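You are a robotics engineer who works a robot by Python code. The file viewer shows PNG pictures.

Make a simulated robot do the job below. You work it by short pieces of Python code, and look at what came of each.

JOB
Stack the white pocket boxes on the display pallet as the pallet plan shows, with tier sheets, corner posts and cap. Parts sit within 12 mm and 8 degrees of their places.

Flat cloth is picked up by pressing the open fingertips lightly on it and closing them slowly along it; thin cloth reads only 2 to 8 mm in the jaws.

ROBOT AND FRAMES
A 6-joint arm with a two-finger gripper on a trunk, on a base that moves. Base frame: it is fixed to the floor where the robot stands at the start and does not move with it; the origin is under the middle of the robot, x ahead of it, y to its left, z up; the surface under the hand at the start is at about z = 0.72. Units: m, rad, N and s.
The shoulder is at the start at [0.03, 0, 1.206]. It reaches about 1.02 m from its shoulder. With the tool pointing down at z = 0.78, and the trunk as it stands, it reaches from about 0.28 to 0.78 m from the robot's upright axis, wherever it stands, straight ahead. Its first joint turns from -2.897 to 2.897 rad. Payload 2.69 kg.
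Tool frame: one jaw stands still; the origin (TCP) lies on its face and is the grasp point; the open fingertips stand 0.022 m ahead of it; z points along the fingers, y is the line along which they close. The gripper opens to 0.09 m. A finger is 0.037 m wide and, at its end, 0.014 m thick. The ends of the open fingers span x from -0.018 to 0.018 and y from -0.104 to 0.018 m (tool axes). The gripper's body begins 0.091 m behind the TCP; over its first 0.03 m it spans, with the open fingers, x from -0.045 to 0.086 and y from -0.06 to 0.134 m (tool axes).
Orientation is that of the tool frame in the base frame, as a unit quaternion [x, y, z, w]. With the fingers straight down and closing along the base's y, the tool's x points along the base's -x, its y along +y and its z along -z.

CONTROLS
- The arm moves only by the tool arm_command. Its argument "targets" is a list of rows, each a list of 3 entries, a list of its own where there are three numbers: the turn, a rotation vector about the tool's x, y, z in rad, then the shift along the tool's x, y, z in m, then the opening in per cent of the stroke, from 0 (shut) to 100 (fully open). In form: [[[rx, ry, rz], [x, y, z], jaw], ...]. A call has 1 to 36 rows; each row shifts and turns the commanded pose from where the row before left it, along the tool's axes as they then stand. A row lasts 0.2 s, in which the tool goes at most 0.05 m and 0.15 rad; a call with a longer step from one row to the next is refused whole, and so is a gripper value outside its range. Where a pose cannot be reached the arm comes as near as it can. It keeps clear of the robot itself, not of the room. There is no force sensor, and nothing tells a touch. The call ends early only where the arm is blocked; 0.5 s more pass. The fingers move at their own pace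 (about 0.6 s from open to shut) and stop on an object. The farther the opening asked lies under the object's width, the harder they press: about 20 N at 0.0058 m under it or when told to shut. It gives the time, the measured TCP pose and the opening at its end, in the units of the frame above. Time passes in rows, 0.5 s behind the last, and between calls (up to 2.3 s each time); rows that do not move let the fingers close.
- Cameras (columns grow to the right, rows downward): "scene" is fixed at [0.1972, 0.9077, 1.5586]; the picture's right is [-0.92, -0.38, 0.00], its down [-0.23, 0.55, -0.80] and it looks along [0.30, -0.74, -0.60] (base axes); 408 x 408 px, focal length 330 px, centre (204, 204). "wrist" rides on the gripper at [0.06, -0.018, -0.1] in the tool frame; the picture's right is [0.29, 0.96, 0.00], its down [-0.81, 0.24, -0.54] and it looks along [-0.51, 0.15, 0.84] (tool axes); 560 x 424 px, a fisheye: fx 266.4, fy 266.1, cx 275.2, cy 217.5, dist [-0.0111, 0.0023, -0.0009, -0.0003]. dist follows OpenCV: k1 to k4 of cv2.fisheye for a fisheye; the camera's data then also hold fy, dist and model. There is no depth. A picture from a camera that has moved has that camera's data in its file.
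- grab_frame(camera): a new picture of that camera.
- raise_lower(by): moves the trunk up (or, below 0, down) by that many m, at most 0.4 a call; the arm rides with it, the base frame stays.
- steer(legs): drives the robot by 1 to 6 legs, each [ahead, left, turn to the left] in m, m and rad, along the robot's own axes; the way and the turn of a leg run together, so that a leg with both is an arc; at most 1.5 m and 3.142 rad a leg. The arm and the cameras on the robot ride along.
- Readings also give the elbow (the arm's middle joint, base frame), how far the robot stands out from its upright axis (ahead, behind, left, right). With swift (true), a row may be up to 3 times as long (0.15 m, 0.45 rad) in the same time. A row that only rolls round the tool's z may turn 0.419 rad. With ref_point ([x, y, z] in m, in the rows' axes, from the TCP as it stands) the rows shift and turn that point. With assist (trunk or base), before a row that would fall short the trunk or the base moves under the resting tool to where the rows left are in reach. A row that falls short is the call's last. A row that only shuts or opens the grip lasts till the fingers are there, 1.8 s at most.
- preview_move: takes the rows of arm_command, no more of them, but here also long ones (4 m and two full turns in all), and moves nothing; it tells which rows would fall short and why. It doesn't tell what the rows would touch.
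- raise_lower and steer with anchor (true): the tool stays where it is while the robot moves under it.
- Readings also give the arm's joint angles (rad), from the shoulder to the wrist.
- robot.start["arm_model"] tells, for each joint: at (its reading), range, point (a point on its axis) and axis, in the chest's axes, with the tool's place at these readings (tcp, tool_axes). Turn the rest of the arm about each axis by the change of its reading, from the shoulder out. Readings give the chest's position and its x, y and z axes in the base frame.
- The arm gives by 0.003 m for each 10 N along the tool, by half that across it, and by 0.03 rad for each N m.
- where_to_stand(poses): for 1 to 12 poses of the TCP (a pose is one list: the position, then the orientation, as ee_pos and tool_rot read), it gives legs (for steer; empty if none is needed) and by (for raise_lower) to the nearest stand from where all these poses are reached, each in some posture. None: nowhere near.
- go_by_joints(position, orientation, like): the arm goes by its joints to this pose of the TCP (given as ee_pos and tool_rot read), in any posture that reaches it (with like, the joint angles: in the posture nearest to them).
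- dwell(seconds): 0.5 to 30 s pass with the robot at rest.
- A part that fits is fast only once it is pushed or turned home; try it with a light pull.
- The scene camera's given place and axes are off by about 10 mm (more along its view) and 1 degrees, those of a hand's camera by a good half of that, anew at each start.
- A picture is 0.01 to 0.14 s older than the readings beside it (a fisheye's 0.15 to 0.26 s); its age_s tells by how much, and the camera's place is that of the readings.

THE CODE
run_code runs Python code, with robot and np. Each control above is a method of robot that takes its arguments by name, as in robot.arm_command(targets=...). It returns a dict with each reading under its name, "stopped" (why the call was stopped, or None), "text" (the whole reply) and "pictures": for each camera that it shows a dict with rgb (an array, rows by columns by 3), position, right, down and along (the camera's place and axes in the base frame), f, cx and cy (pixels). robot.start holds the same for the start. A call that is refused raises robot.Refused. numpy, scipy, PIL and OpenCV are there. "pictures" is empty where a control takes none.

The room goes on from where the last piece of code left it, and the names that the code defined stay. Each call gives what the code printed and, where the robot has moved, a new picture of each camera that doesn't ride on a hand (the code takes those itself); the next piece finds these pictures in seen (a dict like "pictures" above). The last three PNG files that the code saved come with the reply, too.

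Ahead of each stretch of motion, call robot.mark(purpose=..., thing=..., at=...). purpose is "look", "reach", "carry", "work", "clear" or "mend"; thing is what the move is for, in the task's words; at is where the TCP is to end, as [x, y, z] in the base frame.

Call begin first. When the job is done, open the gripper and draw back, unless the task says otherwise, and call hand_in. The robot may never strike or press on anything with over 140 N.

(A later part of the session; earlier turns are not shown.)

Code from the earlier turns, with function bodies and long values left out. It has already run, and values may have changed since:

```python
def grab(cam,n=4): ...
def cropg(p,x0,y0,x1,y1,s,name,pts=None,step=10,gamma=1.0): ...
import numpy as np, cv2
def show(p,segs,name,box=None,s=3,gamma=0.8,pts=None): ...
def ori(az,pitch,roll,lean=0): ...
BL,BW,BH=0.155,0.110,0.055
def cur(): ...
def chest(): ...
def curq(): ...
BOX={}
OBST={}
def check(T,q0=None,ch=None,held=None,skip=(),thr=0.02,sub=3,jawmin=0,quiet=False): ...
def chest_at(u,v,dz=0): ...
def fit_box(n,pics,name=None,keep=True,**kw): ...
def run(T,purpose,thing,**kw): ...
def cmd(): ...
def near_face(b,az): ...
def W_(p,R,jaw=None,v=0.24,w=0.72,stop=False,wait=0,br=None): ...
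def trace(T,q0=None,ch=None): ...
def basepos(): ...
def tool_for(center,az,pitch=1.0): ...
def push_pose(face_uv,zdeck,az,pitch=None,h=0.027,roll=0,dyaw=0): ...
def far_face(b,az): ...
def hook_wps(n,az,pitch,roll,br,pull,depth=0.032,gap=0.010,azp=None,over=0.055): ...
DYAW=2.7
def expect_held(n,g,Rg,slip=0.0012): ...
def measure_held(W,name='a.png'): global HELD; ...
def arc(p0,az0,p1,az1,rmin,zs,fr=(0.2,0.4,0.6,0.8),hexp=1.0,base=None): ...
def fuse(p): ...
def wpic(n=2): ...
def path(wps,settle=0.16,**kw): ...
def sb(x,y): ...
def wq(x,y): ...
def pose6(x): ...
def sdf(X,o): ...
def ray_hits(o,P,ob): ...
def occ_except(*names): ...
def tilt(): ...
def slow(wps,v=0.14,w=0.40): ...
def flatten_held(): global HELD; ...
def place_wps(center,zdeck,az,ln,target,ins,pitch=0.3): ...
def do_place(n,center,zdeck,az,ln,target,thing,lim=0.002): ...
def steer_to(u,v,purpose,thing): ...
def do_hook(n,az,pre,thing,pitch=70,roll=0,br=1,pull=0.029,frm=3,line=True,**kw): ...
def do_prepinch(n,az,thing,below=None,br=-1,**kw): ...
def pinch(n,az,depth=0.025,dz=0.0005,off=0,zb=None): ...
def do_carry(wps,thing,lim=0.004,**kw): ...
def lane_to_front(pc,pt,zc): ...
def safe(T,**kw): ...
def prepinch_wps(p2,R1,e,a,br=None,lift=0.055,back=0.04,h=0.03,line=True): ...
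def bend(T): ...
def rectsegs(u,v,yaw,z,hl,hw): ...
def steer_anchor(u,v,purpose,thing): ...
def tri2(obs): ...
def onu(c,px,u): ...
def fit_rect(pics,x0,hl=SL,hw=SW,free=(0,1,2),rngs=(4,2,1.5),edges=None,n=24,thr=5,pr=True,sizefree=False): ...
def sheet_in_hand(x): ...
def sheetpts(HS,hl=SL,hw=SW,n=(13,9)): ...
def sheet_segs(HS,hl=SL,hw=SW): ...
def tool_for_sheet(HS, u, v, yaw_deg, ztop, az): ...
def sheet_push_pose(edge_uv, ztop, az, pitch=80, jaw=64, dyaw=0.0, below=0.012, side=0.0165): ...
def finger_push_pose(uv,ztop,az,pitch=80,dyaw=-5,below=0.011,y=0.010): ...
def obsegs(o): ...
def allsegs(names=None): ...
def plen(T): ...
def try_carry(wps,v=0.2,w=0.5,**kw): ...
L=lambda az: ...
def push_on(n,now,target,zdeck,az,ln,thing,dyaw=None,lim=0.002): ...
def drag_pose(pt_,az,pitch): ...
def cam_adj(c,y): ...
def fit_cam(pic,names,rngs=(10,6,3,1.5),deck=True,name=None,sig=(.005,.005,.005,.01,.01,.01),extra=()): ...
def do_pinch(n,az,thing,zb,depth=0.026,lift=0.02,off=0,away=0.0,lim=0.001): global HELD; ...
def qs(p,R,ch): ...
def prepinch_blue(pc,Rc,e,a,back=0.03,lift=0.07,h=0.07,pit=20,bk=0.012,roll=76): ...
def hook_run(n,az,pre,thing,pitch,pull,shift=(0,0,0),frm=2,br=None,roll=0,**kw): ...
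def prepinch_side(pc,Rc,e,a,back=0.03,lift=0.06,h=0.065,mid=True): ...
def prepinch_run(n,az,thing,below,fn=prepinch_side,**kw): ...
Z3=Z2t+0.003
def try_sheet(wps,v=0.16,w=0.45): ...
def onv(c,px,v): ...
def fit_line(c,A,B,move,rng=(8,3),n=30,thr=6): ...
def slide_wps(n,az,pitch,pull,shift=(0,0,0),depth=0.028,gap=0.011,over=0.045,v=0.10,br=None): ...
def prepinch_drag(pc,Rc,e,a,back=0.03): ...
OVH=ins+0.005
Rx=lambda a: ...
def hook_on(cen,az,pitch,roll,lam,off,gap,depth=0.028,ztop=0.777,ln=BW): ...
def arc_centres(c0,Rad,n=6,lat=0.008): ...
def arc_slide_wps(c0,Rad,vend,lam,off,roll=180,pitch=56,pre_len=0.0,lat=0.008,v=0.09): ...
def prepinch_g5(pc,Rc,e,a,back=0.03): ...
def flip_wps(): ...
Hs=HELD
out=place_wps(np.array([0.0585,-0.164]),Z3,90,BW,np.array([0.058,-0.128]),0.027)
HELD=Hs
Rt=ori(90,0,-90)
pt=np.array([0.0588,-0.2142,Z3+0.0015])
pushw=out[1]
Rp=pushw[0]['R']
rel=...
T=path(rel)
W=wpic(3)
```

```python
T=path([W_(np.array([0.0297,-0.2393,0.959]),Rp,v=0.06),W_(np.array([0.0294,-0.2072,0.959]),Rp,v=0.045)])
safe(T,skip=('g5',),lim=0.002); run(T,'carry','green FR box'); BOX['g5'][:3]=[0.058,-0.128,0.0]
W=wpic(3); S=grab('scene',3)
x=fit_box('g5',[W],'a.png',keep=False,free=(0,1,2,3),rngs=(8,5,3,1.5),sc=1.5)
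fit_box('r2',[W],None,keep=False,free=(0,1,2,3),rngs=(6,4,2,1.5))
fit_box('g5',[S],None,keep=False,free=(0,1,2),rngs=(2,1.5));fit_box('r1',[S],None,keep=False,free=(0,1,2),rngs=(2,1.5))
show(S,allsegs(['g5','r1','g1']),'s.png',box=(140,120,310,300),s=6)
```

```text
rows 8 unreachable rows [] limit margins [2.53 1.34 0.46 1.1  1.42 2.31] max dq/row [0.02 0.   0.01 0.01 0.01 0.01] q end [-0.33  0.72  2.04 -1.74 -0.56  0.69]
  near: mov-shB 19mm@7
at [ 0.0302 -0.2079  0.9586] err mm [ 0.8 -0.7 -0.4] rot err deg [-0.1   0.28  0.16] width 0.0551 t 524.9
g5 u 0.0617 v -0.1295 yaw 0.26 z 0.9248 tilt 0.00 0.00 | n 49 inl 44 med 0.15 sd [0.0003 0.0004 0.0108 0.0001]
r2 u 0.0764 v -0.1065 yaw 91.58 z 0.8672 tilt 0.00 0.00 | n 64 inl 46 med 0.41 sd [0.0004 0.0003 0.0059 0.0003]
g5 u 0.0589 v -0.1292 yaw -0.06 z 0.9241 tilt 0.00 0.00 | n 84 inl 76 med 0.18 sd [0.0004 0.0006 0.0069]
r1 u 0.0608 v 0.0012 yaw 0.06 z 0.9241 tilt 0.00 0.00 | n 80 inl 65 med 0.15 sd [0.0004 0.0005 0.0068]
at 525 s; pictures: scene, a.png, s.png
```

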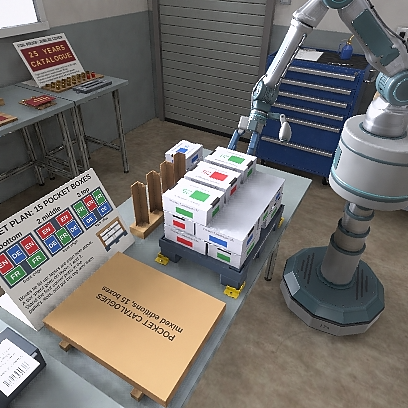

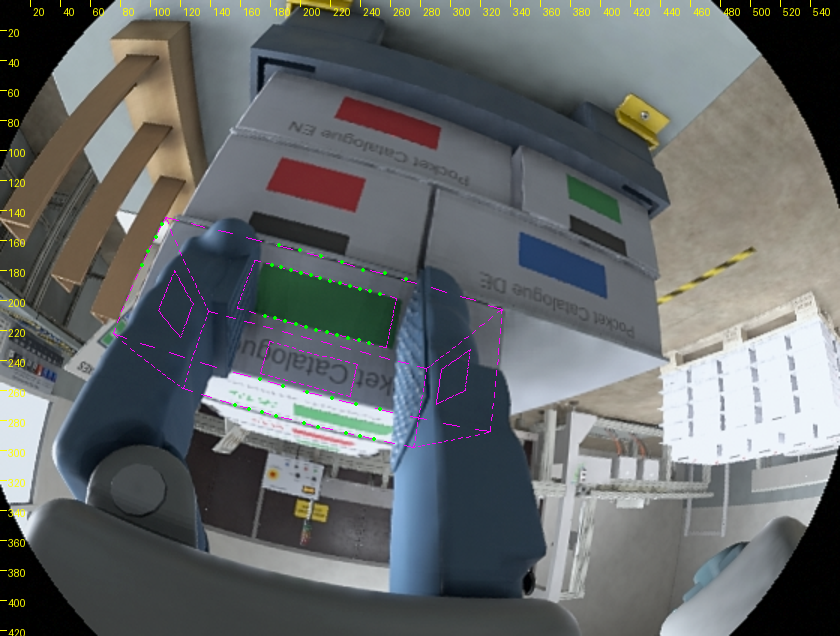

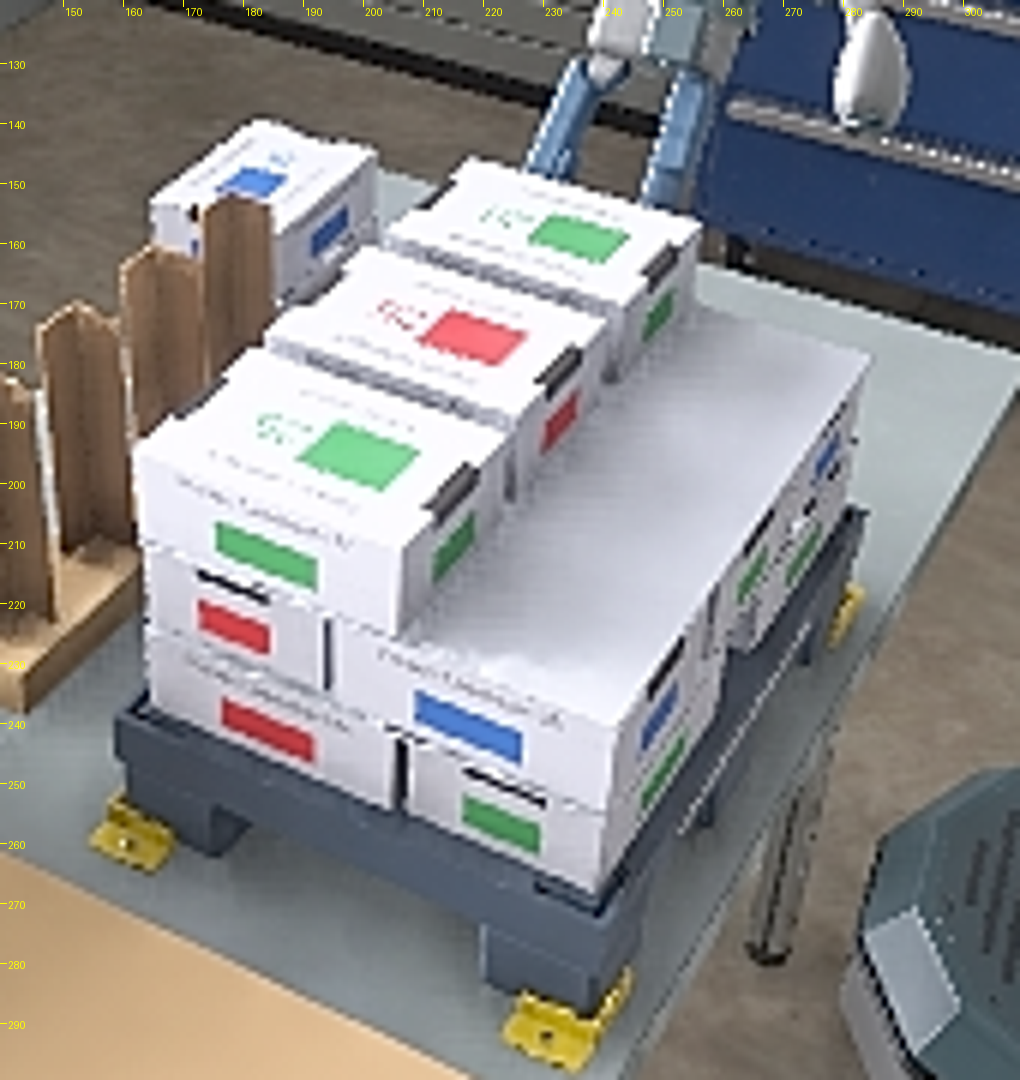

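```python
BOX['g5'][:3]=[0.0595,-0.129,0.0]
print(BOX['b2'],BOX['b1'])
fit_box('b2',[S],None,keep=False,free=(0,1,2),rngs=(3,2,1.5))
h,p2,R1=hook_wps('b2',0,56,0,1,0.037,depth=0.026,gap=0.011)
for w in h: print(w['p'].round(4),w['R'][:,2].round(2),w['R'][:,1].round(2),w['jaw'],w['v'],w['stop'],w['wait'],w.get('br'))
ch=chest_at(-0.415,-0.46); print(ch[0])
for w in h: print(qs(w['p'],w['R'],ch))
for P,R in [((0.12,-0.33,1.0),ori(45,56,0)),((0.15,-0.31,0.99),ori(35,56,0)),((0.2,-0.31,0.97),ori(25,56,0))]:
    print(qs(np.array(P),R,ch), qs(np.array(P)-[0,0.1,0],R,chest()))
```

```text
[0.3875, np.float64(-0.3311331470567734), np.float64(1.5969762655748114), 0.7775] [np.float64(0.38269462101769636), np.float64(-0.3291374690101836), np.float64(1.5877098667567908), 0.721]
b2 u 0.3859 v -0.3300 yaw 91.00 z 0.7775 tilt 0.00 0.00 | n 88 inl 78 med 0.17 sd [0.0005 0.001  0.0078]
[ 0.4686 -0.2997  0.8929] [ 0.56  0.   -0.83] [0. 1. 0.] 61 0.24 False 0 1
[ 0.4686 -0.2997  0.8379] [ 0.56  0.   -0.83] [0. 1. 0.] None 0.14 False 0 None
[ 0.4596 -0.2997  0.8379] [ 0.56  0.   -0.83] [0. 1. 0.] None 0.06 False 0 None
[ 0.4206 -0.2997  0.8389] [ 0.56  0.   -0.83] [0. 1. 0.] None 0.05 True 0 None
[-0.413  -0.458   1.2058]
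[[-0.09, 1.34, 0.82, -0.29, 0.42, 0.44], [-0.09, 1.34, 0.82, 2.85, -0.42, -2.7]]
[[-0.09, 1.45, 0.73, -0.3, 0.4, 0.45], [-0.09, 1.45, 0.73, 2.84, -0.4, -2.69]]
[[-0.09, 1.42, 0.8, -0.34, 0.36, 0.5], [-0.09, 1.42, 0.8, 2.8, -0.36, -2.64]]
[[-0.1, 1.3, 1.07, -0.58, 0.23, 0.76], [-0.1, 1.3, 1.07, 2.56, -0.23, -2.39]]
[[0.05, 0.55, 2.24, 1.84, 0.39, -2.48], [0.05, 0.55, 2.24, -1.3, -0.39, 0.66]] [[0.06, 0.54, 2.23, 1.85, 0.39, -2.49], [0.05, 0.54, 2.24, -1.29, -0.39, 0.66]]
[[-0.03, 0.59, 2.18, 2.16, 0.3, -2.56], [-0.03, 0.59, 2.18, -0.98, -0.3, 0.58]] [[-0.03, 0.59, 2.17, 2.17, 0.3, -2.57], [-0.03, 0.59, 2.17, -0.97, -0.3, 0.57]]
[[-0.06, 0.69, 2.04, 2.44, 0.22, -2.66], [-0.06, 0.69, 2.04, -0.7, -0.22, 0.48]] [[-0.06, 0.69, 2.04, 2.45, 0.22, -2.67], [-0.06, 0.69, 2.04, -0.69, -0.22, 0.47]]
at 525 s; pictures: none, as the robot has not moved
```

```python
print([ (j['range']) for j in robot.start['arm_model']['joints']] if 'joints' in robot.start['arm_model'] else robot.start['arm_model'].keys())
for v in (-0.561,-0.53,-0.50,-0.46):
    ch=chest_at(-0.418 if v<-0.55 else -0.412,v); print(v)
    print(' hook b2',qs(h[1]['p'],h[1]['R'],ch)[:1],' hook b1',qs(h[1]['p']+[-0.004,0,-0.056],h[1]['R'],ch)[:1])
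    e,a,ln=near_face(BOX['b2'],0); print(' pinch b2',qs(e+[-0.07,0,0],ori(0,0,90),ch))
    for vv in (0.1055,-0.1055):
        print(' place',vv,qs(np.array([-0.163,vv,0.98]),ori(0,0,90),ch),qs(np.array([-0.21,vv,0.99]),ori(0,0,90),ch),'push',qs(np.array([-0.19,vv+0.03,0.96]),ori(0,55,0),ch))
```

```text
dict_keys(['at', 'range', 'point', 'axis', 'slides', 'tcp', 'tool_axes'])
-0.561
 hook b2 []  hook b1 []
 pinch b2 [[-0.37, 1.48, 1.6, -2.65, 1.52, -1.6], [-0.37, 1.48, 1.6, 0.49, -1.52, 1.54]]
 place 0.1055 [[-1.47, 1.35, 1.15, 1.59, -1.58, 0.93], [-1.47, 1.35, 1.15, -1.55, 1.58, -2.21]] [[-1.54, 1.33, 1.16, 1.64, -1.62, 0.92], [-1.54, 1.33, 1.16, -1.5, 1.62, -2.22]] push [[-1.36, 1.08, 1.17, -0.76, 0.98, 1.95], [-1.36, 1.08, 1.17, 2.39, -0.98, -1.2]]
 place -0.1055 [[-1.48, 1.11, 1.95, 1.6, -1.57, 1.5], [-1.48, 1.11, 1.95, -1.54, 1.57, -1.65]] [[-1.58, 1.09, 1.96, 1.7, -1.58, 1.48], [-1.58, 1.09, 1.96, -1.44, 1.58, -1.66]] push [[-1.32, 0.73, 2.01, -1.15, 0.67, 2.46], [-1.32, 0.73, 2.01, 1.99, -0.67, -0.68]]
-0.53
 hook b2 [[-0.18, 1.53, 0.56, -0.34, 0.51, 0.56]]  hook b1 [[-0.18, 1.71, 0.33, -0.32, 0.56, 0.53]]
 pinch b2 [[-0.32, 1.48, 1.66, -2.7, 1.56, -1.57], [-0.32, 1.48, 1.66, 0.44, -1.56, 1.57]]
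 place 0.1055 [[-1.48, 1.29, 1.3, 1.6, -1.58, 1.03], [-1.48, 1.29, 1.3, -1.54, 1.58, -2.12]] [[-1.55, 1.27, 1.31, 1.66, -1.62, 1.01], [-1.55, 1.28, 1.31, -1.48, 1.62, -2.13]] push [[-1.36, 1.01, 1.33, -0.8, 0.92, 2.02], [-1.36, 1.01, 1.33, 2.34, -0.92, -1.12]]
 place -0.1055 [[-1.49, 1.1, 2.04, 1.61, -1.57, 1.57], [-1.49, 1.1, 2.04, -1.53, 1.57, -1.57]] [[-1.6, 1.08, 2.05, 1.73, -1.57, 1.55], [-1.6, 1.08, 2.05, -1.42, 1.57, -1.59]] push [[-1.32, 0.69, 2.11, -1.22, 0.65, 2.56], [-1.32, 0.69, 2.11, 1.92, -0.65, -0.58]]
-0.5
 hook b2 [[-0.14, 1.48, 0.66, -0.34, 0.45, 0.53]]  hook b1 [[-0.14, 1.62, 0.51, -0.34, 0.45, 0.53]]
 pinch b2 [[-0.25, 1.47, 1.69, -2.77, 1.59, -1.56], [-0.25, 1.47, 1.69, 0.38, -1.59, 1.58]]
 place 0.1055 [[-1.48, 1.25, 1.43, 1.6, -1.58, 1.11], [-1.48, 1.25, 1.43, -1.54, 1.58, -2.03]] [[-1.56, 1.23, 1.44, 1.67, -1.62, 1.1], [-1.56, 1.23, 1.44, -1.47, 1.62, -2.04]] push [[-1.36, 0.95, 1.46, -0.85, 0.86, 2.09], [-1.36, 0.95, 1.47, 2.3, -0.86, -1.05]]
 place -0.1055 [[-1.5, 1.1, 2.13, 1.62, -1.56, 1.65], [-1.5, 1.1, 2.13, -1.52, 1.56, -1.49]] [[-1.61, 1.07, 2.13, 1.74, -1.56, 1.63], [-1.62, 1.07, 2.13, -1.4, 1.56, -1.51]] push [[-1.31, 0.66, 2.2, -1.3, 0.63, 2.65], [-1.31, 0.66, 2.2, 1.84, -0.63, -0.49]]
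-0.46
 hook b2 [[-0.09, 1.44, 0.75, -0.31, 0.38, 0.47]]  hook b1 [[-0.09, 1.57, 0.64, -0.33, 0.37, 0.48]]
 pinch b2 [[-0.17, 1.47, 1.73, -2.85, 1.63, -1.55], [-0.17, 1.47, 1.73, 0.29, -1.63, 1.59]]
 place 0.1055 [[-1.48, 1.2, 1.59, 1.6, -1.58, 1.22], [-1.48, 1.2, 1.59, -1.54, 1.58, -1.92]] [[-1.56, 1.18, 1.59, 1.68, -1.61, 1.2], [-1.56, 1.18, 1.59, -1.46, 1.61, -1.94]] push [[-1.35, 0.88, 1.63, -0.91, 0.8, 2.19], [-1.35, 0.88, 1.63, 2.23, -0.8, -0.96]]
 place -0.1055 [[-1.5, 1.1, 2.23, 1.62, -1.56, 1.76], [-1.5, 1.1, 2.23, -1.52, 1.56, -1.38]] [[-1.63, 1.07, 2.23, 1.75, -1.54, 1.73], [-1.63, 1.07, 2.23, -1.39, 1.54, -1.41]] push [[-1.3, 0.62, 2.32, -1.43, 0.61, 2.79], [-1.3, 0.62, 2.32, 1.71, -0.61, -0.36]]
at 525 s; pictures: none, as the robot has not moved
```

```python
pc,Rc=cmd()
pre=[W_(pc+[0,-0.02,0.004],Rc,v=0.12),W_(pc+[0.012,-0.055,0.02],ori(84,55,0)),W_(np.array([0.17,-0.365,0.975]),ori(38,56,0))]
T=path(pre); safe(T,frm=2); run(T,'clear','green FR box')
r=steer_to(-0.412,-0.50,'reach','blue DE box'); print(basepos(),cur()[0],curq())
```

```text
rows 11 unreachable rows [] limit margins [2.53 1.34 0.42 1.12 1.44 2.31] max dq/row [0.05 0.03 0.04 0.12 0.05 0.01] q end [-0.11  0.67  2.07 -1.01 -0.28  0.64]
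  near: 
at [ 0.1697 -0.3628  0.9743] err mm [-0.3  2.2 -0.7] rot err deg [0.31 0.32 0.22] width 0.0551 t 528.0
time: 529.3
ee_pos: [0.5935, -0.2831, 0.9747]
tool_rot: [-0.257, 0.922, 0.081, 0.279]
width: 0.0551
joint angles: [-0.11, 0.658, 0.0, 2.08, -1.028, -0.274, 0.653]
elbow: [0.2945, -0.3776, 1.5046]
trunk travel left (down, up): [-0.275, 0.265]
robot x, y, heading: [-0.0114, -0.4093, 0.014]
stands out: [0.663, 0.27, 0.27, 0.27]
chest position: [-0.0079, -0.4084, 1.206]
chest axes: [[0.9999, 0.0108, -0.0033], [-0.0108, 0.9999, -0.0007], [0.0033, 0.0007, 1.0]]
base [-0.4087 -0.5013  0.    ]
[-0.4087 -0.5013] [ 0.1763 -0.3022  0.9747] [-0.11   0.658  2.08  -1.028 -0.274  0.653]
at 529 s; pictures: scene
```

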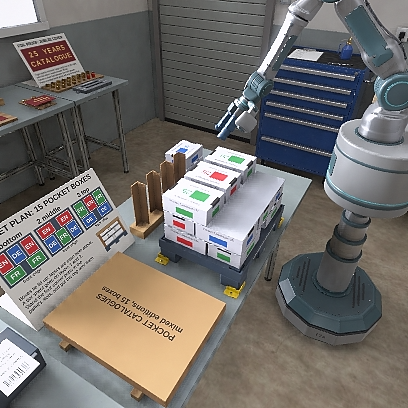

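```python
W=wpic(3); 
fit_box('b2',[W],'a.png',keep=False,free=(0,1,2,3),rngs=(8,5,3,1.5),sc=2); fit_box('b1',[W],None,keep=False,free=(0,1,2,3),rngs=(8,5,3,1.5))
h,p2,R1=hook_wps('b2',0,56,0,1,0.037,depth=0.026,gap=0.011); h[0]['line']=True
T=path(h); check(T,skip=('b2',)); T0=path(h[:2]); check(T0); trace(T)
```

```text
b2 u 0.3879 v -0.3288 yaw 91.83 z 0.7763 tilt 0.00 0.00 | n 91 inl 85 med 0.33 sd [0.0004 0.0002 0.0033 0.0004]
b1 u 0.3863 v -0.3262 yaw 90.79 z 0.7162 tilt 0.00 0.00 | n 51 inl 42 med 0.21 sd [0.0007 0.0005 0.0082 0.0009]
rows 16 unreachable rows [] limit margins [2.7  0.63 0.5  1.87 1.57 2.13] max dq/row [0.02 0.13 0.25 0.19 0.11 0.12] q end [-0.15  1.31  1.05 -0.65  0.26  0.87]
  near: 
rows 11 unreachable rows [] limit margins [2.7  0.6  0.5  1.87 1.57 2.22] max dq/row [0.02 0.13 0.25 0.19 0.11 0.11] q end [-0.13  1.46  0.7  -0.36  0.43  0.55]
  near: mov-b2 5mm@10, fix-b2 7mm@10
0 [ 0.177 -0.303  0.974] az 38 pitch 56 [-0.11  0.66  2.08 -1.03 -0.27  0.65] 61
1 [ 0.189 -0.302  0.971] az 35 pitch 56 [-0.11  0.68  2.04 -0.97 -0.25  0.62] 61
2 [ 0.226 -0.302  0.961] az 28 pitch 57 [-0.13  0.75  1.93 -0.89 -0.16  0.61] 61
3 [ 0.271 -0.302  0.948] az 19 pitch 58 [-0.14  0.83  1.78 -0.82 -0.05  0.63] 61
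4 [ 0.316 -0.301  0.936] az 11 pitch 57 [-0.15  0.92  1.61 -0.79  0.07  0.69] 61
5 [ 0.361 -0.301  0.923] az 4 pitch 57 [-0.16  1.02  1.43 -0.8   0.18  0.78] 61
6 [ 0.406 -0.3    0.91 ] az -1 pitch 56 [-0.16  1.14  1.21 -0.65  0.28  0.72] 61
7 [ 0.447 -0.3    0.897] az -1 pitch 56 [-0.15  1.27  0.96 -0.46  0.38  0.61] 61
8 [ 0.467 -0.3    0.876] az -0 pitch 56 [-0.13  1.37  0.79 -0.36  0.43  0.55] 61
9 [ 0.468 -0.3    0.851] az 0 pitch 56 [-0.13  1.43  0.74 -0.36  0.42  0.56] 61
10 [ 0.462 -0.3    0.839] az 0 pitch 56 [-0.14  1.43  0.76 -0.39  0.4   0.59] 61
11 [ 0.452 -0.3    0.838] az 0 pitch 56 [-0.14  1.4   0.84 -0.44  0.36  0.65] 61
12 [ 0.443 -0.3    0.838] az 0 pitch 56 [-0.14  1.37  0.91 -0.5   0.32  0.71] 61
13 [ 0.433 -0.3    0.839] az 0 pitch 56 [-0.15  1.34  0.98 -0.56  0.29  0.77] 61
14 [ 0.424 -0.3    0.839] az 0 pitch 56 [-0.15  1.32  1.03 -0.62  0.27  0.84] 61
15 [ 0.421 -0.3    0.839] az 0 pitch 56 [-0.15  1.31  1.05 -0.65  0.26  0.87] 61
16 [ 0.421 -0.3    0.839] az 0 pitch 56 [-0.15  1.31  1.05 -0.65  0.26  0.87] 61
at 529 s; pictures: a.png
```

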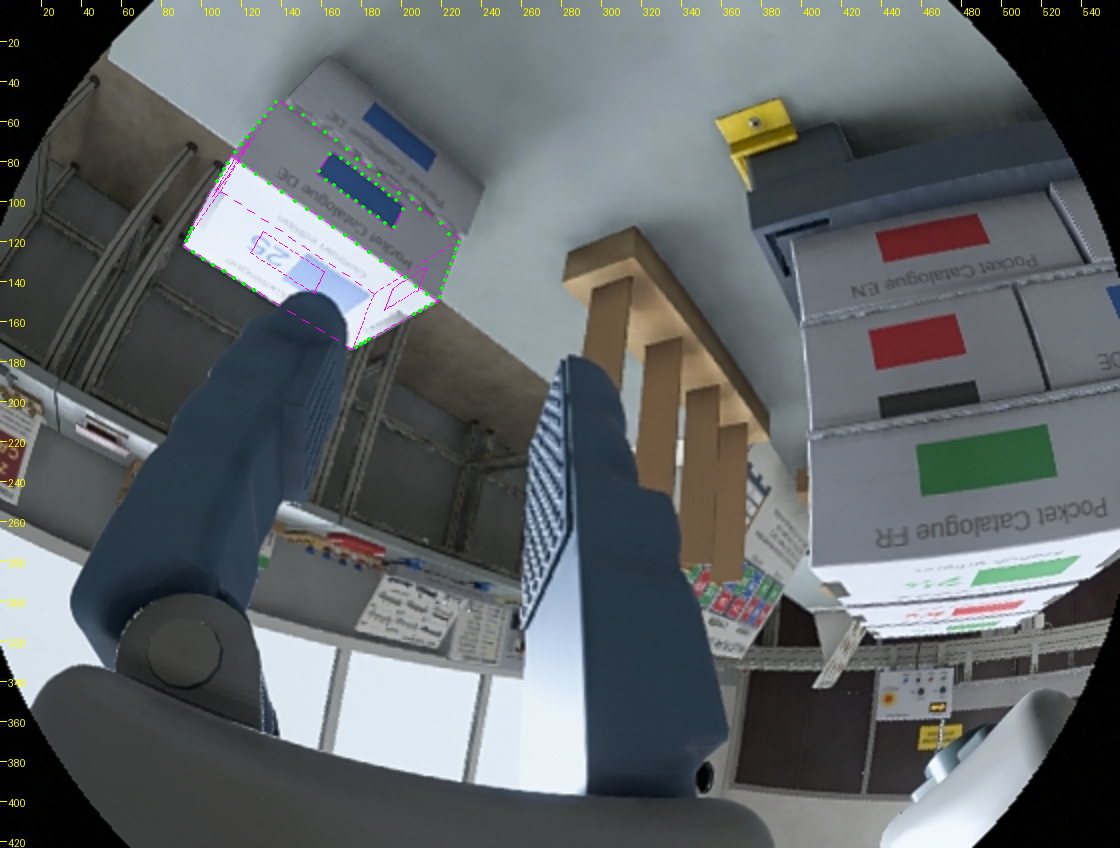

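```python
W_post1=W
for n in ('g5','r2','r4'): fit_box(n,[W],None,keep=False,free=(0,1,2,3),rngs=(6,4,2,1.5))
BOX['b2'][:3]=[0.3872,-0.3300,np.radians(91.3)]; BOX['b1'][:2]=[0.3838,-0.3285]
W=hook_run('b2',0,[],'blue DE box',56,0.0375,br=1,depth=0.026,gap=0.011)
fit_box('b1',[W],None,keep=False,free=(0,1,2,3),rngs=(8,5,3,1.5))
S=grab('scene',3); fit_box('b2',[S],None,keep=False,free=(0,1,2),rngs=(3,2,1.5))
```

```text
g5 u 0.0591 v -0.1284 yaw 0.13 z 0.9238 tilt 0.00 0.00 | n 92 inl 80 med 0.11 sd [0.0002 0.0004 0.0041 0.0001]
r2 u 0.0784 v -0.1070 yaw 90.50 z 0.8653 tilt 0.00 0.00 | n 65 inl 49 med 0.19 sd [0.0004 0.0005 0.0064 0.0003]
r4 u 0.0578 v 0.1282 yaw -0.30 z 0.8051 tilt 0.00 0.00 | n 0 inl 0 med nan sd [0.02 0.02 0.1  0.01]
rows 11 unreachable rows [] limit margins [2.7  0.6  0.5  1.87 1.57 2.22] max dq/row [0.02 0.13 0.25 0.19 0.11 0.11] q end [-0.14  1.46  0.7  -0.36  0.43  0.56]
  near: mov-b2 5mm@10, fix-b2 7mm@10
rows 16 unreachable rows [] limit margins [2.7  0.63 0.5  1.87 1.57 2.12] max dq/row [0.02 0.13 0.25 0.19 0.11 0.12] q end [-0.15  1.31  1.05 -0.66  0.26  0.88]
  near: 
at [ 0.4208 -0.2949  0.8387] err mm [ 1.   3.9 -0.2] rot err deg [-0.21  0.2   0.6 ] width 0.0551 t 532.7
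b2 u 0.3527 v -0.3310 yaw 90.95 z 0.7767 tilt 0.00 0.00 | n 18 inl 18 med 0.11 sd [0.0003 0.0001 0.0027 0.0001]
b1 u 0.3838 v -0.3285 yaw 90.97 z 0.7210 tilt 0.00 0.00 | n 0 inl 0 med nan sd [0.02 0.02 0.1  0.01]
b2 u 0.3501 v -0.3304 yaw 91.35 z 0.7775 tilt 0.00 0.00 | n 69 inl 65 med 0.11 sd [0.0005 0.0009 0.0085]
at 533 s; pictures: scene, a.png
```

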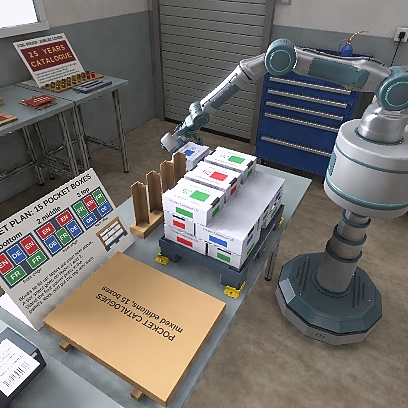

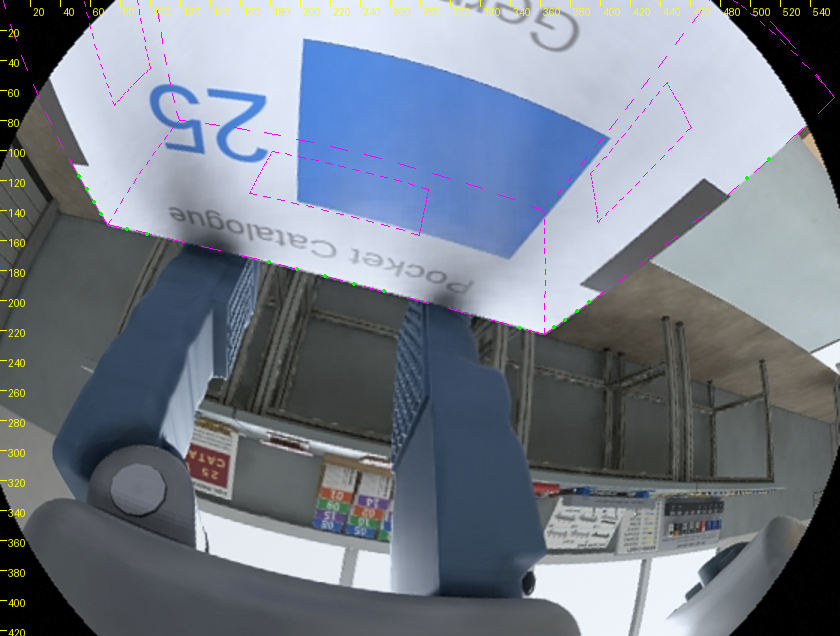

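```python
BOX['b2'][0]=0.352
W,x=prepinch_run('b2',0,'blue DE box','b1',fn=prepinch_blue,lift=0.08,h=0.09)
print(curq())
```

```text
rows 20 unreachable rows [] limit margins [2.62 0.61 0.56 2.22 0.41 1.42] max dq/row [0.05 0.12 0.1  0.14 0.17 0.16] q end [-0.24  1.45  1.71  0.36 -1.6   1.58]
  near: fix-b2 9mm@19, mov-b2 15mm@10
at [ 0.2637 -0.3349  0.839 ] err mm [-3.3 -2.4  1.5] rot err deg [0.05 0.06 0.27] width 0.0719 t 537.2
b2 u 0.3504 v -0.3298 yaw 92.06 z 0.7789 tilt 0.00 0.00 | n 85 inl 65 med 0.21 sd [0.0003 0.0002 0.0031 0.0001]
b1 u 0.3848 v -0.3298 yaw 90.96 z 0.7215 tilt 0.00 0.00 | n 39 inl 38 med 0.25 sd [0.0005 0.0003 0.006  0.0003]
overhang 0.034339649301480424
[-0.237  1.45   1.731  0.351 -1.609  1.587]
at 537 s; pictures: scene, b.png
```

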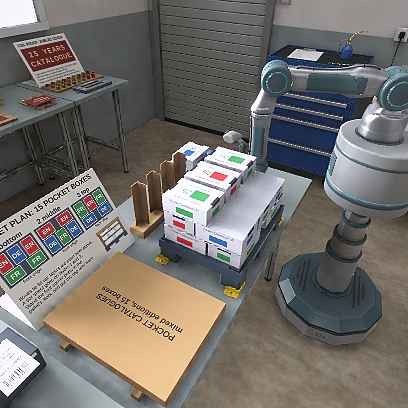

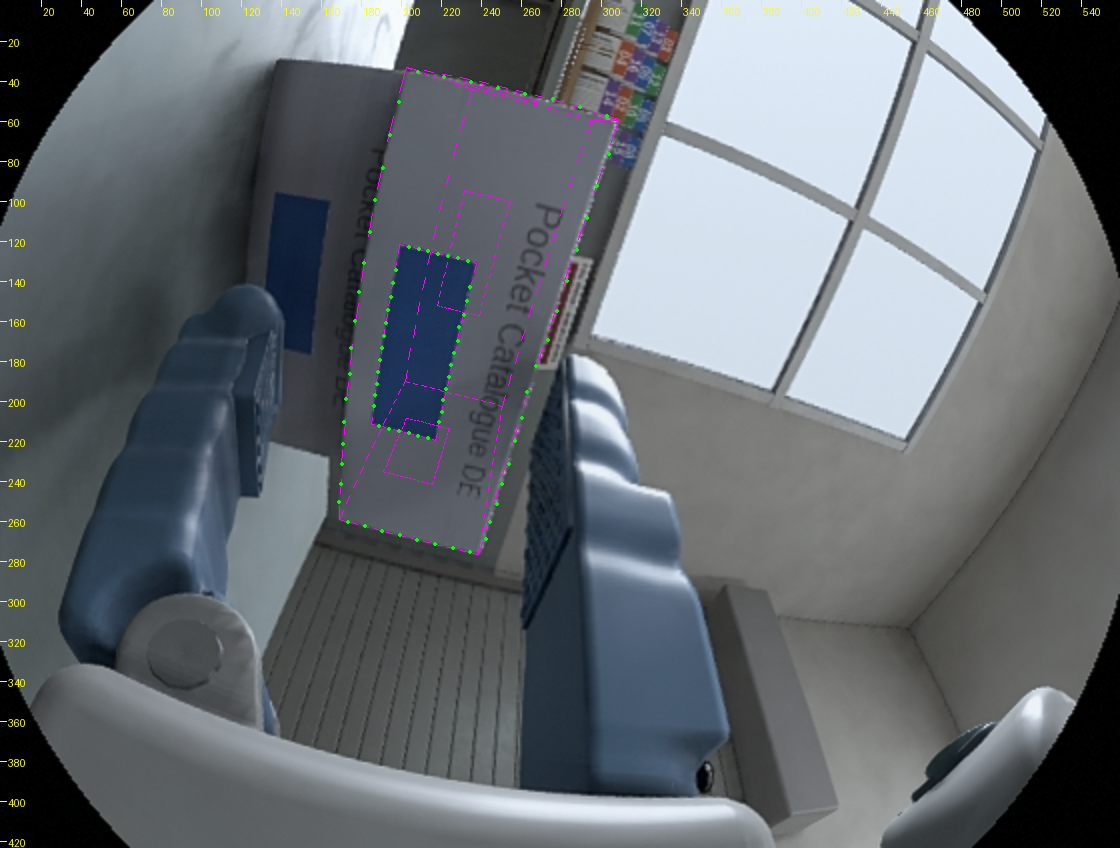

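```python
BOX['b2'][2]=np.radians(91.3)
W=do_pinch('b2',0,'blue DE box',0.7777,depth=0.027)
print(HELD)
cen=np.array([-0.1365-OVH+0.055-0.002,0.1055]); pt,Rt=tool_for([cen[0],cen[1],Z3],0,0.3); print(cen,pt)
wps=[W_(np.array([0.27,-0.335,0.93]),ori(2,0,90)),W_(np.array([0.19,-0.30,1.045]),ori(6,0,90)),W_(np.array([0.07,-0.18,1.09]),ori(8,0,90)),W_(np.array([-0.06,-0.03,1.085]),ori(5,0,90)),W_(np.array([-0.15,0.08,1.04]),ori(1,0,90)),W_(pt+[0,0,0.028],Rt),W_(pt+[0,0,0.018],Rt,v=0.04)]
T=try_carry(wps); trace(T)
```

```text
rows 15 unreachable rows [] limit margins [2.63 0.58 0.85 2.51 0.4  1.42] max dq/row [0.01 0.02 0.03 0.01 0.03 0.01] q end [-0.21  1.43  1.66  0.32 -1.52  1.55]
  near: mov-b1 8mm@6
at [ 0.3012 -0.3304  0.8516] err mm [ 0.7  0.5 -1.6] rot err deg [-0.05  0.69  0.1 ] width 0.0578 t 540.9
held u 0.3527 v -0.3299 yaw 91.43 z 0.7943 tilt 0.78 -0.02 | n 75 inl 72 med 0.13 sd [0.0001 0.0001 0.0014 0.0004 0.007  0.0013]
in hand [-0.0005 -0.0286  0.0522] was [ 0.    -0.028  0.05 ]
tilt (np.float64(0.10461190384615614), np.float64(-0.08009302709711917)) width 0.0578
(array([-0.0005, -0.0286,  0.0522]), array([[ 1.    ,  0.0012, -0.0014],
       [ 0.0014,  0.0018,  1.    ],
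       [ 0.0012, -1.    ,  0.0018]]))
[-0.1112  0.1055] [-0.1633  0.1059  0.9789]
rows 25 len 0.79 bad 0 margin 0.21 bend 1.61 [(('mov', 'b1'), 12), (('mov', 'g5'), 18), (('held', 'g1'), 14), (('held', 'r1'), 13), (('mov', 'shB'), 8), (('mov', 'b4'), 9), (('held', 'shB'), 18)]
0 [ 0.301 -0.331  0.851] az 1 pitch 0 [-0.22  1.42  1.67  0.32 -1.51  1.55] 0
1 [ 0.298 -0.331  0.859] az 1 pitch 0 [-0.22  1.41  1.68  0.32 -1.52  1.56] 0
2 [ 0.289 -0.332  0.881] az 2 pitch 0 [-0.22  1.35  1.75  0.32 -1.54  1.56] 0
3 [ 0.275 -0.333  0.914] az 2 pitch -0 [-0.22  1.27  1.86  0.32 -1.56  1.57] 0
4 [ 0.257 -0.329  0.947] az 3 pitch -0 [-0.24  1.18  1.97  0.33 -1.58  1.58] 0
5 [ 0.236 -0.32   0.978] az 4 pitch -0 [-0.27  1.1   2.07  0.34 -1.6   1.58] 0
6 [ 0.215 -0.311  1.009] az 5 pitch -0 [-0.3   1.02  2.16  0.35 -1.61  1.59] 0
7 [ 0.192 -0.297  1.035] az 6 pitch -0 [-0.35  0.94  2.24  0.38 -1.61  1.59] 0
8 [ 0.167 -0.277  1.053] az 6 pitch -0 [-0.43  0.89  2.29  0.45 -1.61  1.59] 0
9 [ 0.14  -0.25   1.064] az 7 pitch -0 [-0.52  0.86  2.33  0.54 -1.61  1.6 ] 0
10 [ 0.113 -0.223  1.074] az 7 pitch -0 [-0.63  0.83  2.35  0.63 -1.6   1.6 ] 0
11 [ 0.086 -0.196  1.083] az 8 pitch -0 [-0.73  0.8   2.36  0.73 -1.59  1.59] 0
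12 [ 0.06  -0.167  1.088] az 8 pitch -0 [-0.84  0.79  2.34  0.84 -1.57  1.57] 0
13 [ 0.034 -0.138  1.089] az 7 pitch -0 [-0.95  0.79  2.31  0.96 -1.55  1.54] 0
14 [ 0.008 -0.108  1.088] az 7 pitch -0 [-1.05  0.81  2.26  1.07 -1.53  1.5 ] 0
15 [-0.018 -0.079  1.087] az 6 pitch -0 [-1.13  0.82  2.19  1.17 -1.52  1.45] 0
16 [-0.043 -0.049  1.085] az 5 pitch -0 [-1.21  0.84  2.12  1.26 -1.52  1.4 ] 0
17 [-0.068 -0.02   1.079] az 5 pitch -0 [-1.28  0.88  2.03  1.34 -1.52  1.34] 0
18 [-0.092  0.009  1.069] az 4 pitch -0 [-1.34  0.93  1.93  1.42 -1.53  1.29] 0
19 [-0.116  0.038  1.057] az 3 pitch -0 [-1.39  0.98  1.81  1.49 -1.54  1.23] 0
20 [-0.138  0.066  1.043] az 2 pitch 0 [-1.43  1.05  1.69  1.54 -1.56  1.17] 0
21 [-0.154  0.089  1.025] az 1 pitch 0 [-1.46  1.12  1.57  1.58 -1.58  1.12] 0
22 [-0.161  0.102  1.008] az 0 pitch 0 [-1.47  1.18  1.48  1.6  -1.58  1.1 ] 0
23 [-0.163  0.106  0.999] az 0 pitch 0 [-1.48  1.2   1.46  1.61 -1.59  1.09] 0
24 [-0.163  0.106  0.997] az 0 pitch 0 [-1.48  1.21  1.45  1.61 -1.59  1.09] 0
25 [-0.163  0.106  0.997] az 0 pitch 0 [-1.48  1.21  1.45  1.61 -1.59  1.09] 0
at 541 s; pictures: scene, a.png
```

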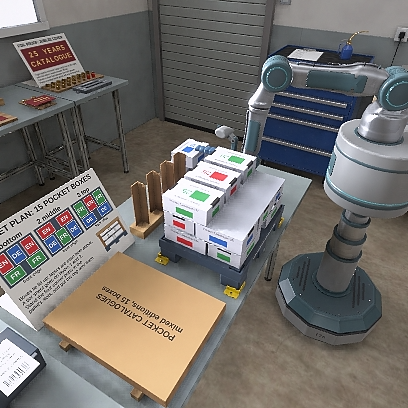

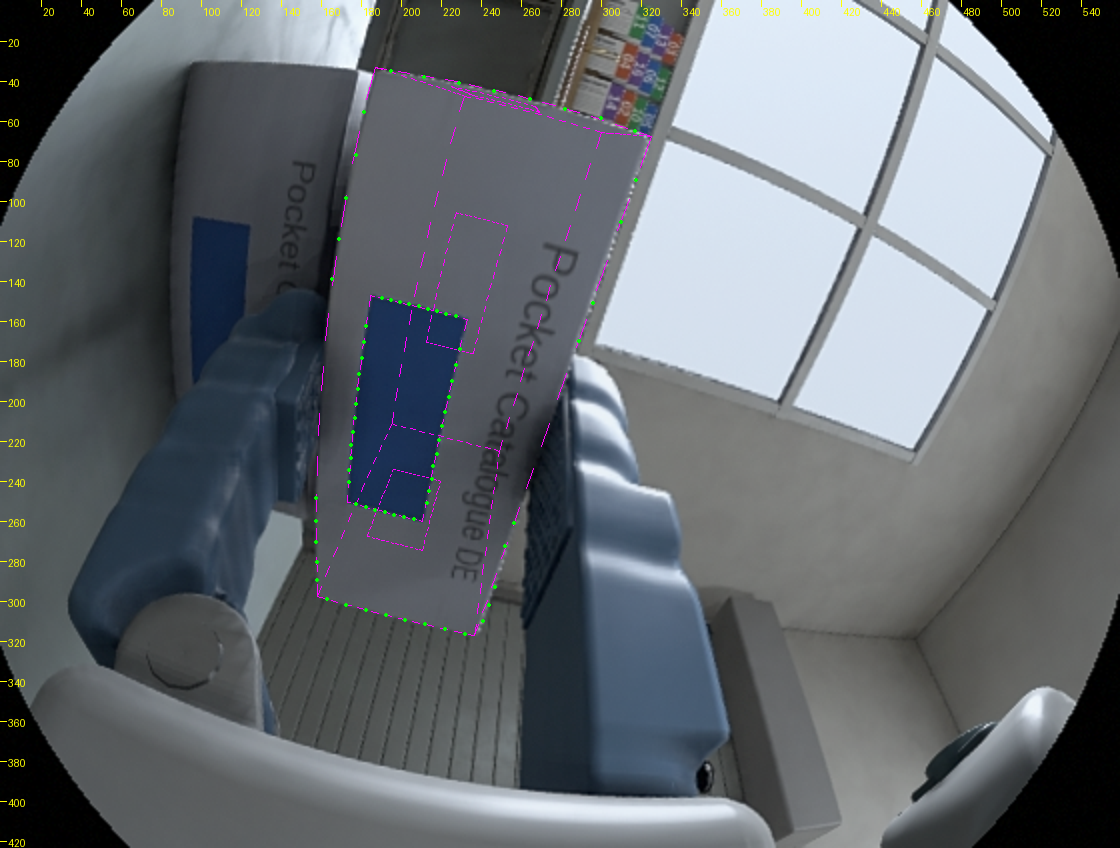

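```python
cen=np.array([-0.1120,0.1055]); pt,Rt=tool_for([cen[0],cen[1],Z3],0,0.3)
wps=[W_(np.array([0.27,-0.335,0.93]),ori(2,0,90)),W_(np.array([0.19,-0.305,1.05]),ori(5,0,90)),W_(np.array([0.07,-0.18,1.097]),ori(7,0,90)),W_(np.array([-0.06,-0.03,1.095]),ori(5,0,90)),W_(np.array([-0.152,0.075,1.058]),ori(1,0,90)),W_(pt+[0,0,0.030],Rt),W_(pt+[0,0,0.018],Rt,v=0.04)]
T=try_carry(wps)
do_carry(wps,'blue DE box')
W=wpic(3); measure_held(W,'a.png'); print(tilt())
for n in ('b4','g2'): fit_box(n,[W],None,keep=False,free=(0,1,2,3),rngs=(6,4,2,1.5))
```

```text
rows 26 len 0.81 bad 0 margin 0.21 bend 1.61 [(('mov', 'b1'), 12), (('mov', 'shB'), 9), (('mov', 'b4'), 10), (('held', 'shB'), 18)]
rows 35 unreachable rows [] limit margins [1.38 0.63 0.21 1.26 0.4  1.41] max dq/row [0.07 0.06 0.09 0.08 0.02 0.04] q end [-1.48  1.21  1.45  1.61 -1.59  1.09]
  near: mov-shB 9mm@34, mov-b4 10mm@34, mov-b1 11mm@0, held-shB 18mm@34
at [-0.1646  0.1036  0.9999] err mm [-0.5 -2.3  3. ] rot err deg [-0.1   0.44  0.36] width 0.0578 t 548.4
held u -0.1123 v 0.1033 yaw 90.35 z 0.9425 tilt 1.58 -0.06 | n 71 inl 67 med 0.17 sd [0.0002 0.0001 0.0015 0.0005 0.0099 0.0015]
in hand [-0.0006 -0.0293  0.0526] was [-0.0005 -0.0286  0.0522]
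tilt (np.float64(0.8520291694650332), np.float64(-0.1433909255797959)) width 0.0578
held u -0.1122 v 0.1033 yaw 90.33 z 0.9423 tilt 1.81 -0.07 | n 71 inl 67 med 0.16 sd [0.0001 0.0001 0.0015 0.0005 0.01   0.0015]
in hand [-0.0007 -0.0296  0.0527] was [-0.0006 -0.0293  0.0526]
(np.float64(1.0836357844279119), np.float64(-0.15031443944214803))
b4 u -0.0604 v 0.1297 yaw -0.04 z 0.8672 tilt 0.00 0.00 | n 70 inl 55 med 0.24 sd [0.0003 0.0002 0.0032 0.0002]
g2 u -0.0574 v 0.0008 yaw 0.56 z 0.8698 tilt 0.00 0.00 | n 7 inl 7 med 0.01 sd [0.002  0.0037 0.0649 0.0017]
at 548 s; pictures: scene, b.png, a.png
```

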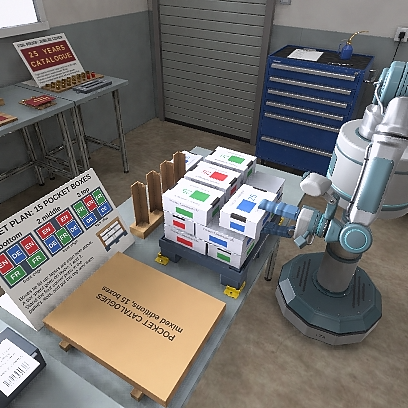

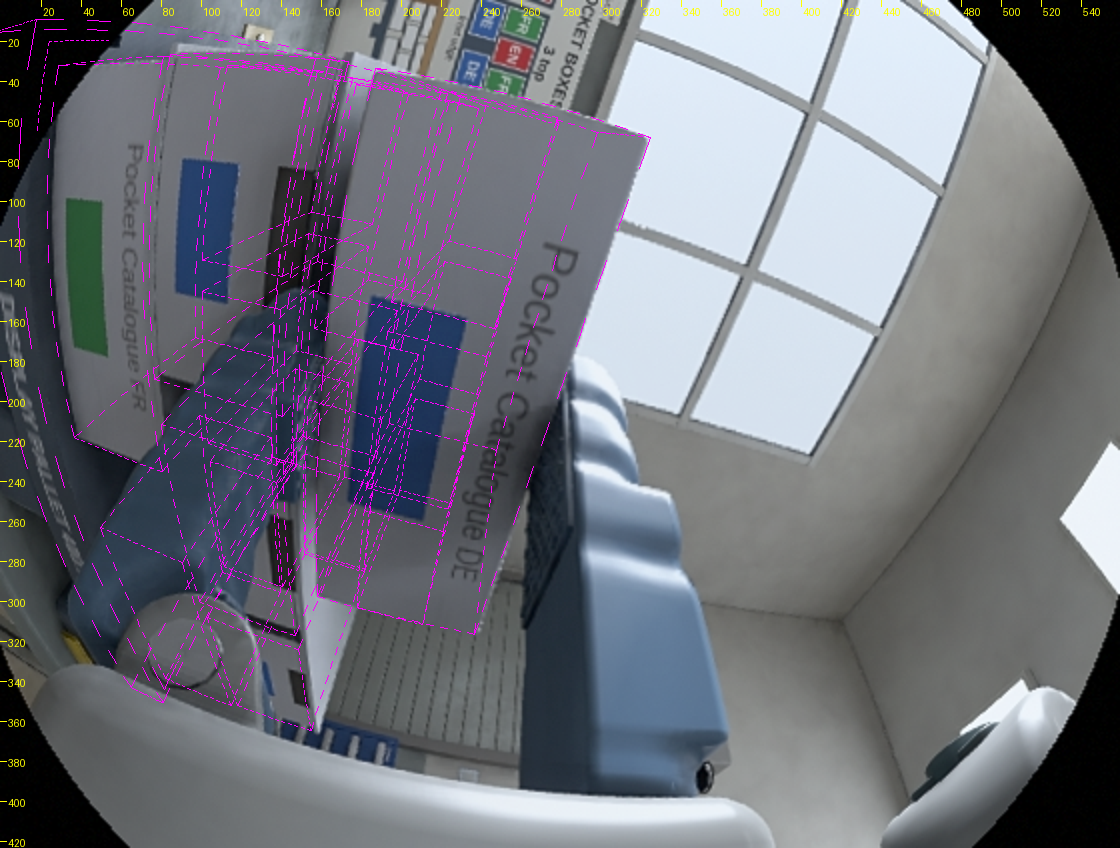

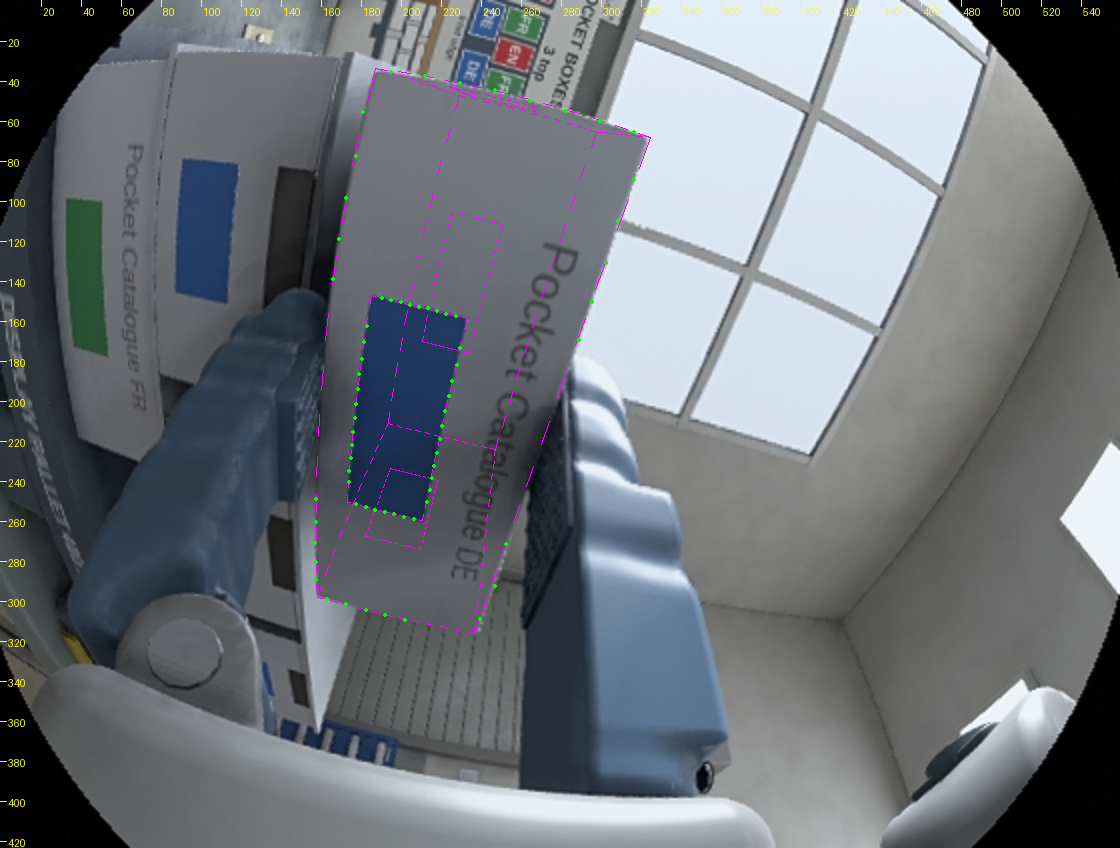

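```python
flatten_held()
do_place('b2',np.array([-0.1118,0.1060]),Z3,0,BW,np.array([-0.0772,0.1055]),'blue DE box')
```

```text
rows 27 unreachable rows [] limit margins [1.32 0.82 0.95 0.59 0.41 1.88] max dq/row [0.03 0.05 0.03 0.1  0.08 0.22] q end [-1.37  0.93  1.51  2.27 -0.83 -1.03]
  near: mov-b4 6mm@3, mov-shB 8mm@1
rows 27 unreachable rows [] limit margins [1.32 0.82 0.95 0.59 0.41 1.88] max dq/row [0.03 0.05 0.03 0.1  0.08 0.22] q end [-1.37  0.93  1.51  2.27 -0.83 -1.03]
  near: mov-b2 8mm@26, fix-b2 11mm@26
rows 32 unreachable rows [] limit margins [1.32 0.82 0.95 0.59 0.41 1.88] max dq/row [0.03 0.04 0.03 0.1  0.08 0.22] q end [-1.3   0.94  1.49  2.25 -0.8  -1.08]
  near: mov-shB 20mm@31
at [-0.1599  0.1351  0.9607] err mm [-1.4  0.8  1.7] rot err deg [0.17 0.68 0.18] width 0.0551 t 555.2
b2 u -0.0813 v 0.1076 yaw 91.45 z 0.9262 tilt -0.91 -0.30 | n 43 inl 36 med 0.19 sd [0.0005 0.0004 0.0096 0.0003 0.0039 0.0055]
at 555 s; pictures: scene, a.png
```

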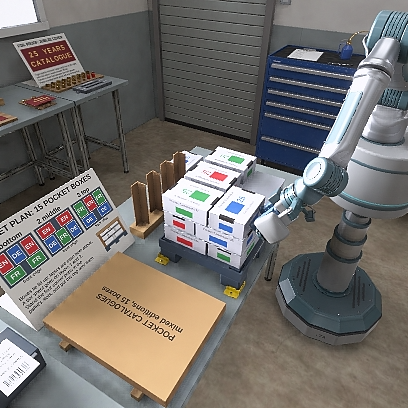

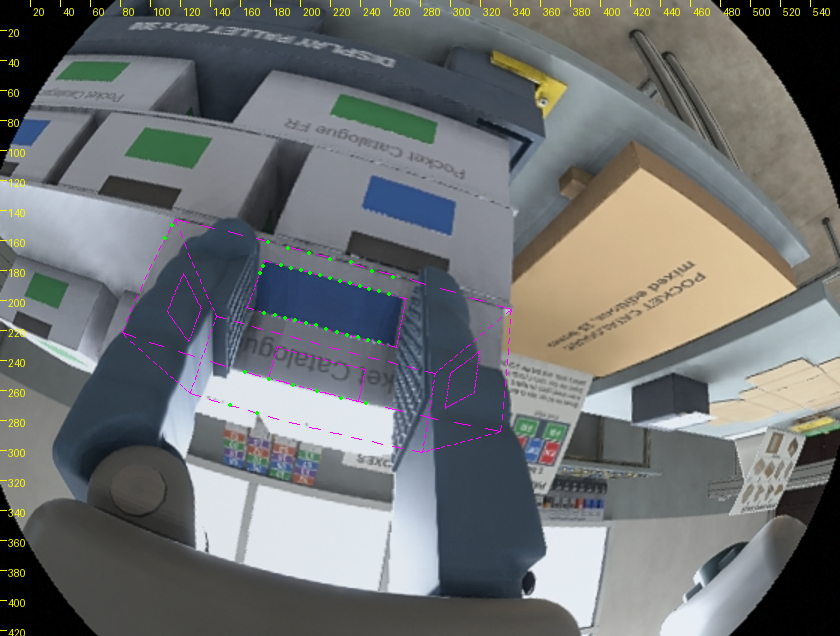

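```python
W_slotFL=wpic(4); S=grab('scene',4)
fit_box('b2',[S],None,keep=False,free=(0,1,2),rngs=(2,1.5)); fit_box('b4',[S],None,keep=False,free=(0,1,2),rngs=(2,1.5)); fit_box('g1',[S],None,keep=False,free=(0,1,2),rngs=(2,1.5))
fit_box('b4',[W_slotFL],None,keep=False,free=(0,1,2,3),rngs=(6,4,2,1.5))
print(BOX['b1'],BOX['b2'],curq())
cropg(S,150,150,300,300,7,'s.png')
```

```text
b2 u -0.0791 v 0.1025 yaw 90.08 z 0.9226 tilt 0.00 0.00 | n 97 inl 85 med 0.18 sd [0.0002 0.0004 0.0039]
b4 u -0.0580 v 0.1281 yaw 0.39 z 0.8646 tilt 0.00 0.00 | n 60 inl 44 med 0.28 sd [0.0004 0.0005 0.0063]
g1 u 0.0580 v 0.1297 yaw 0.38 z 0.9241 tilt 0.00 0.00 | n 82 inl 64 med 0.25 sd [0.0004 0.0004 0.0059]
b4 u -0.0574 v 0.1290 yaw -0.85 z 0.8641 tilt 0.00 0.00 | n 67 inl 51 med 0.28 sd [0.0003 0.0003 0.005  0.0003]
[np.float64(0.3847740774176638), np.float64(-0.32983791271683), np.float64(1.587591712468803), 0.721] [np.float64(-0.08131867588987116), np.float64(0.10759473566239502), np.float64(1.5707963267948966), np.float64(0.9225728002977152)] [-1.302  0.935  1.487  2.262 -0.805 -1.098]
at 555 s; pictures: s.png
```

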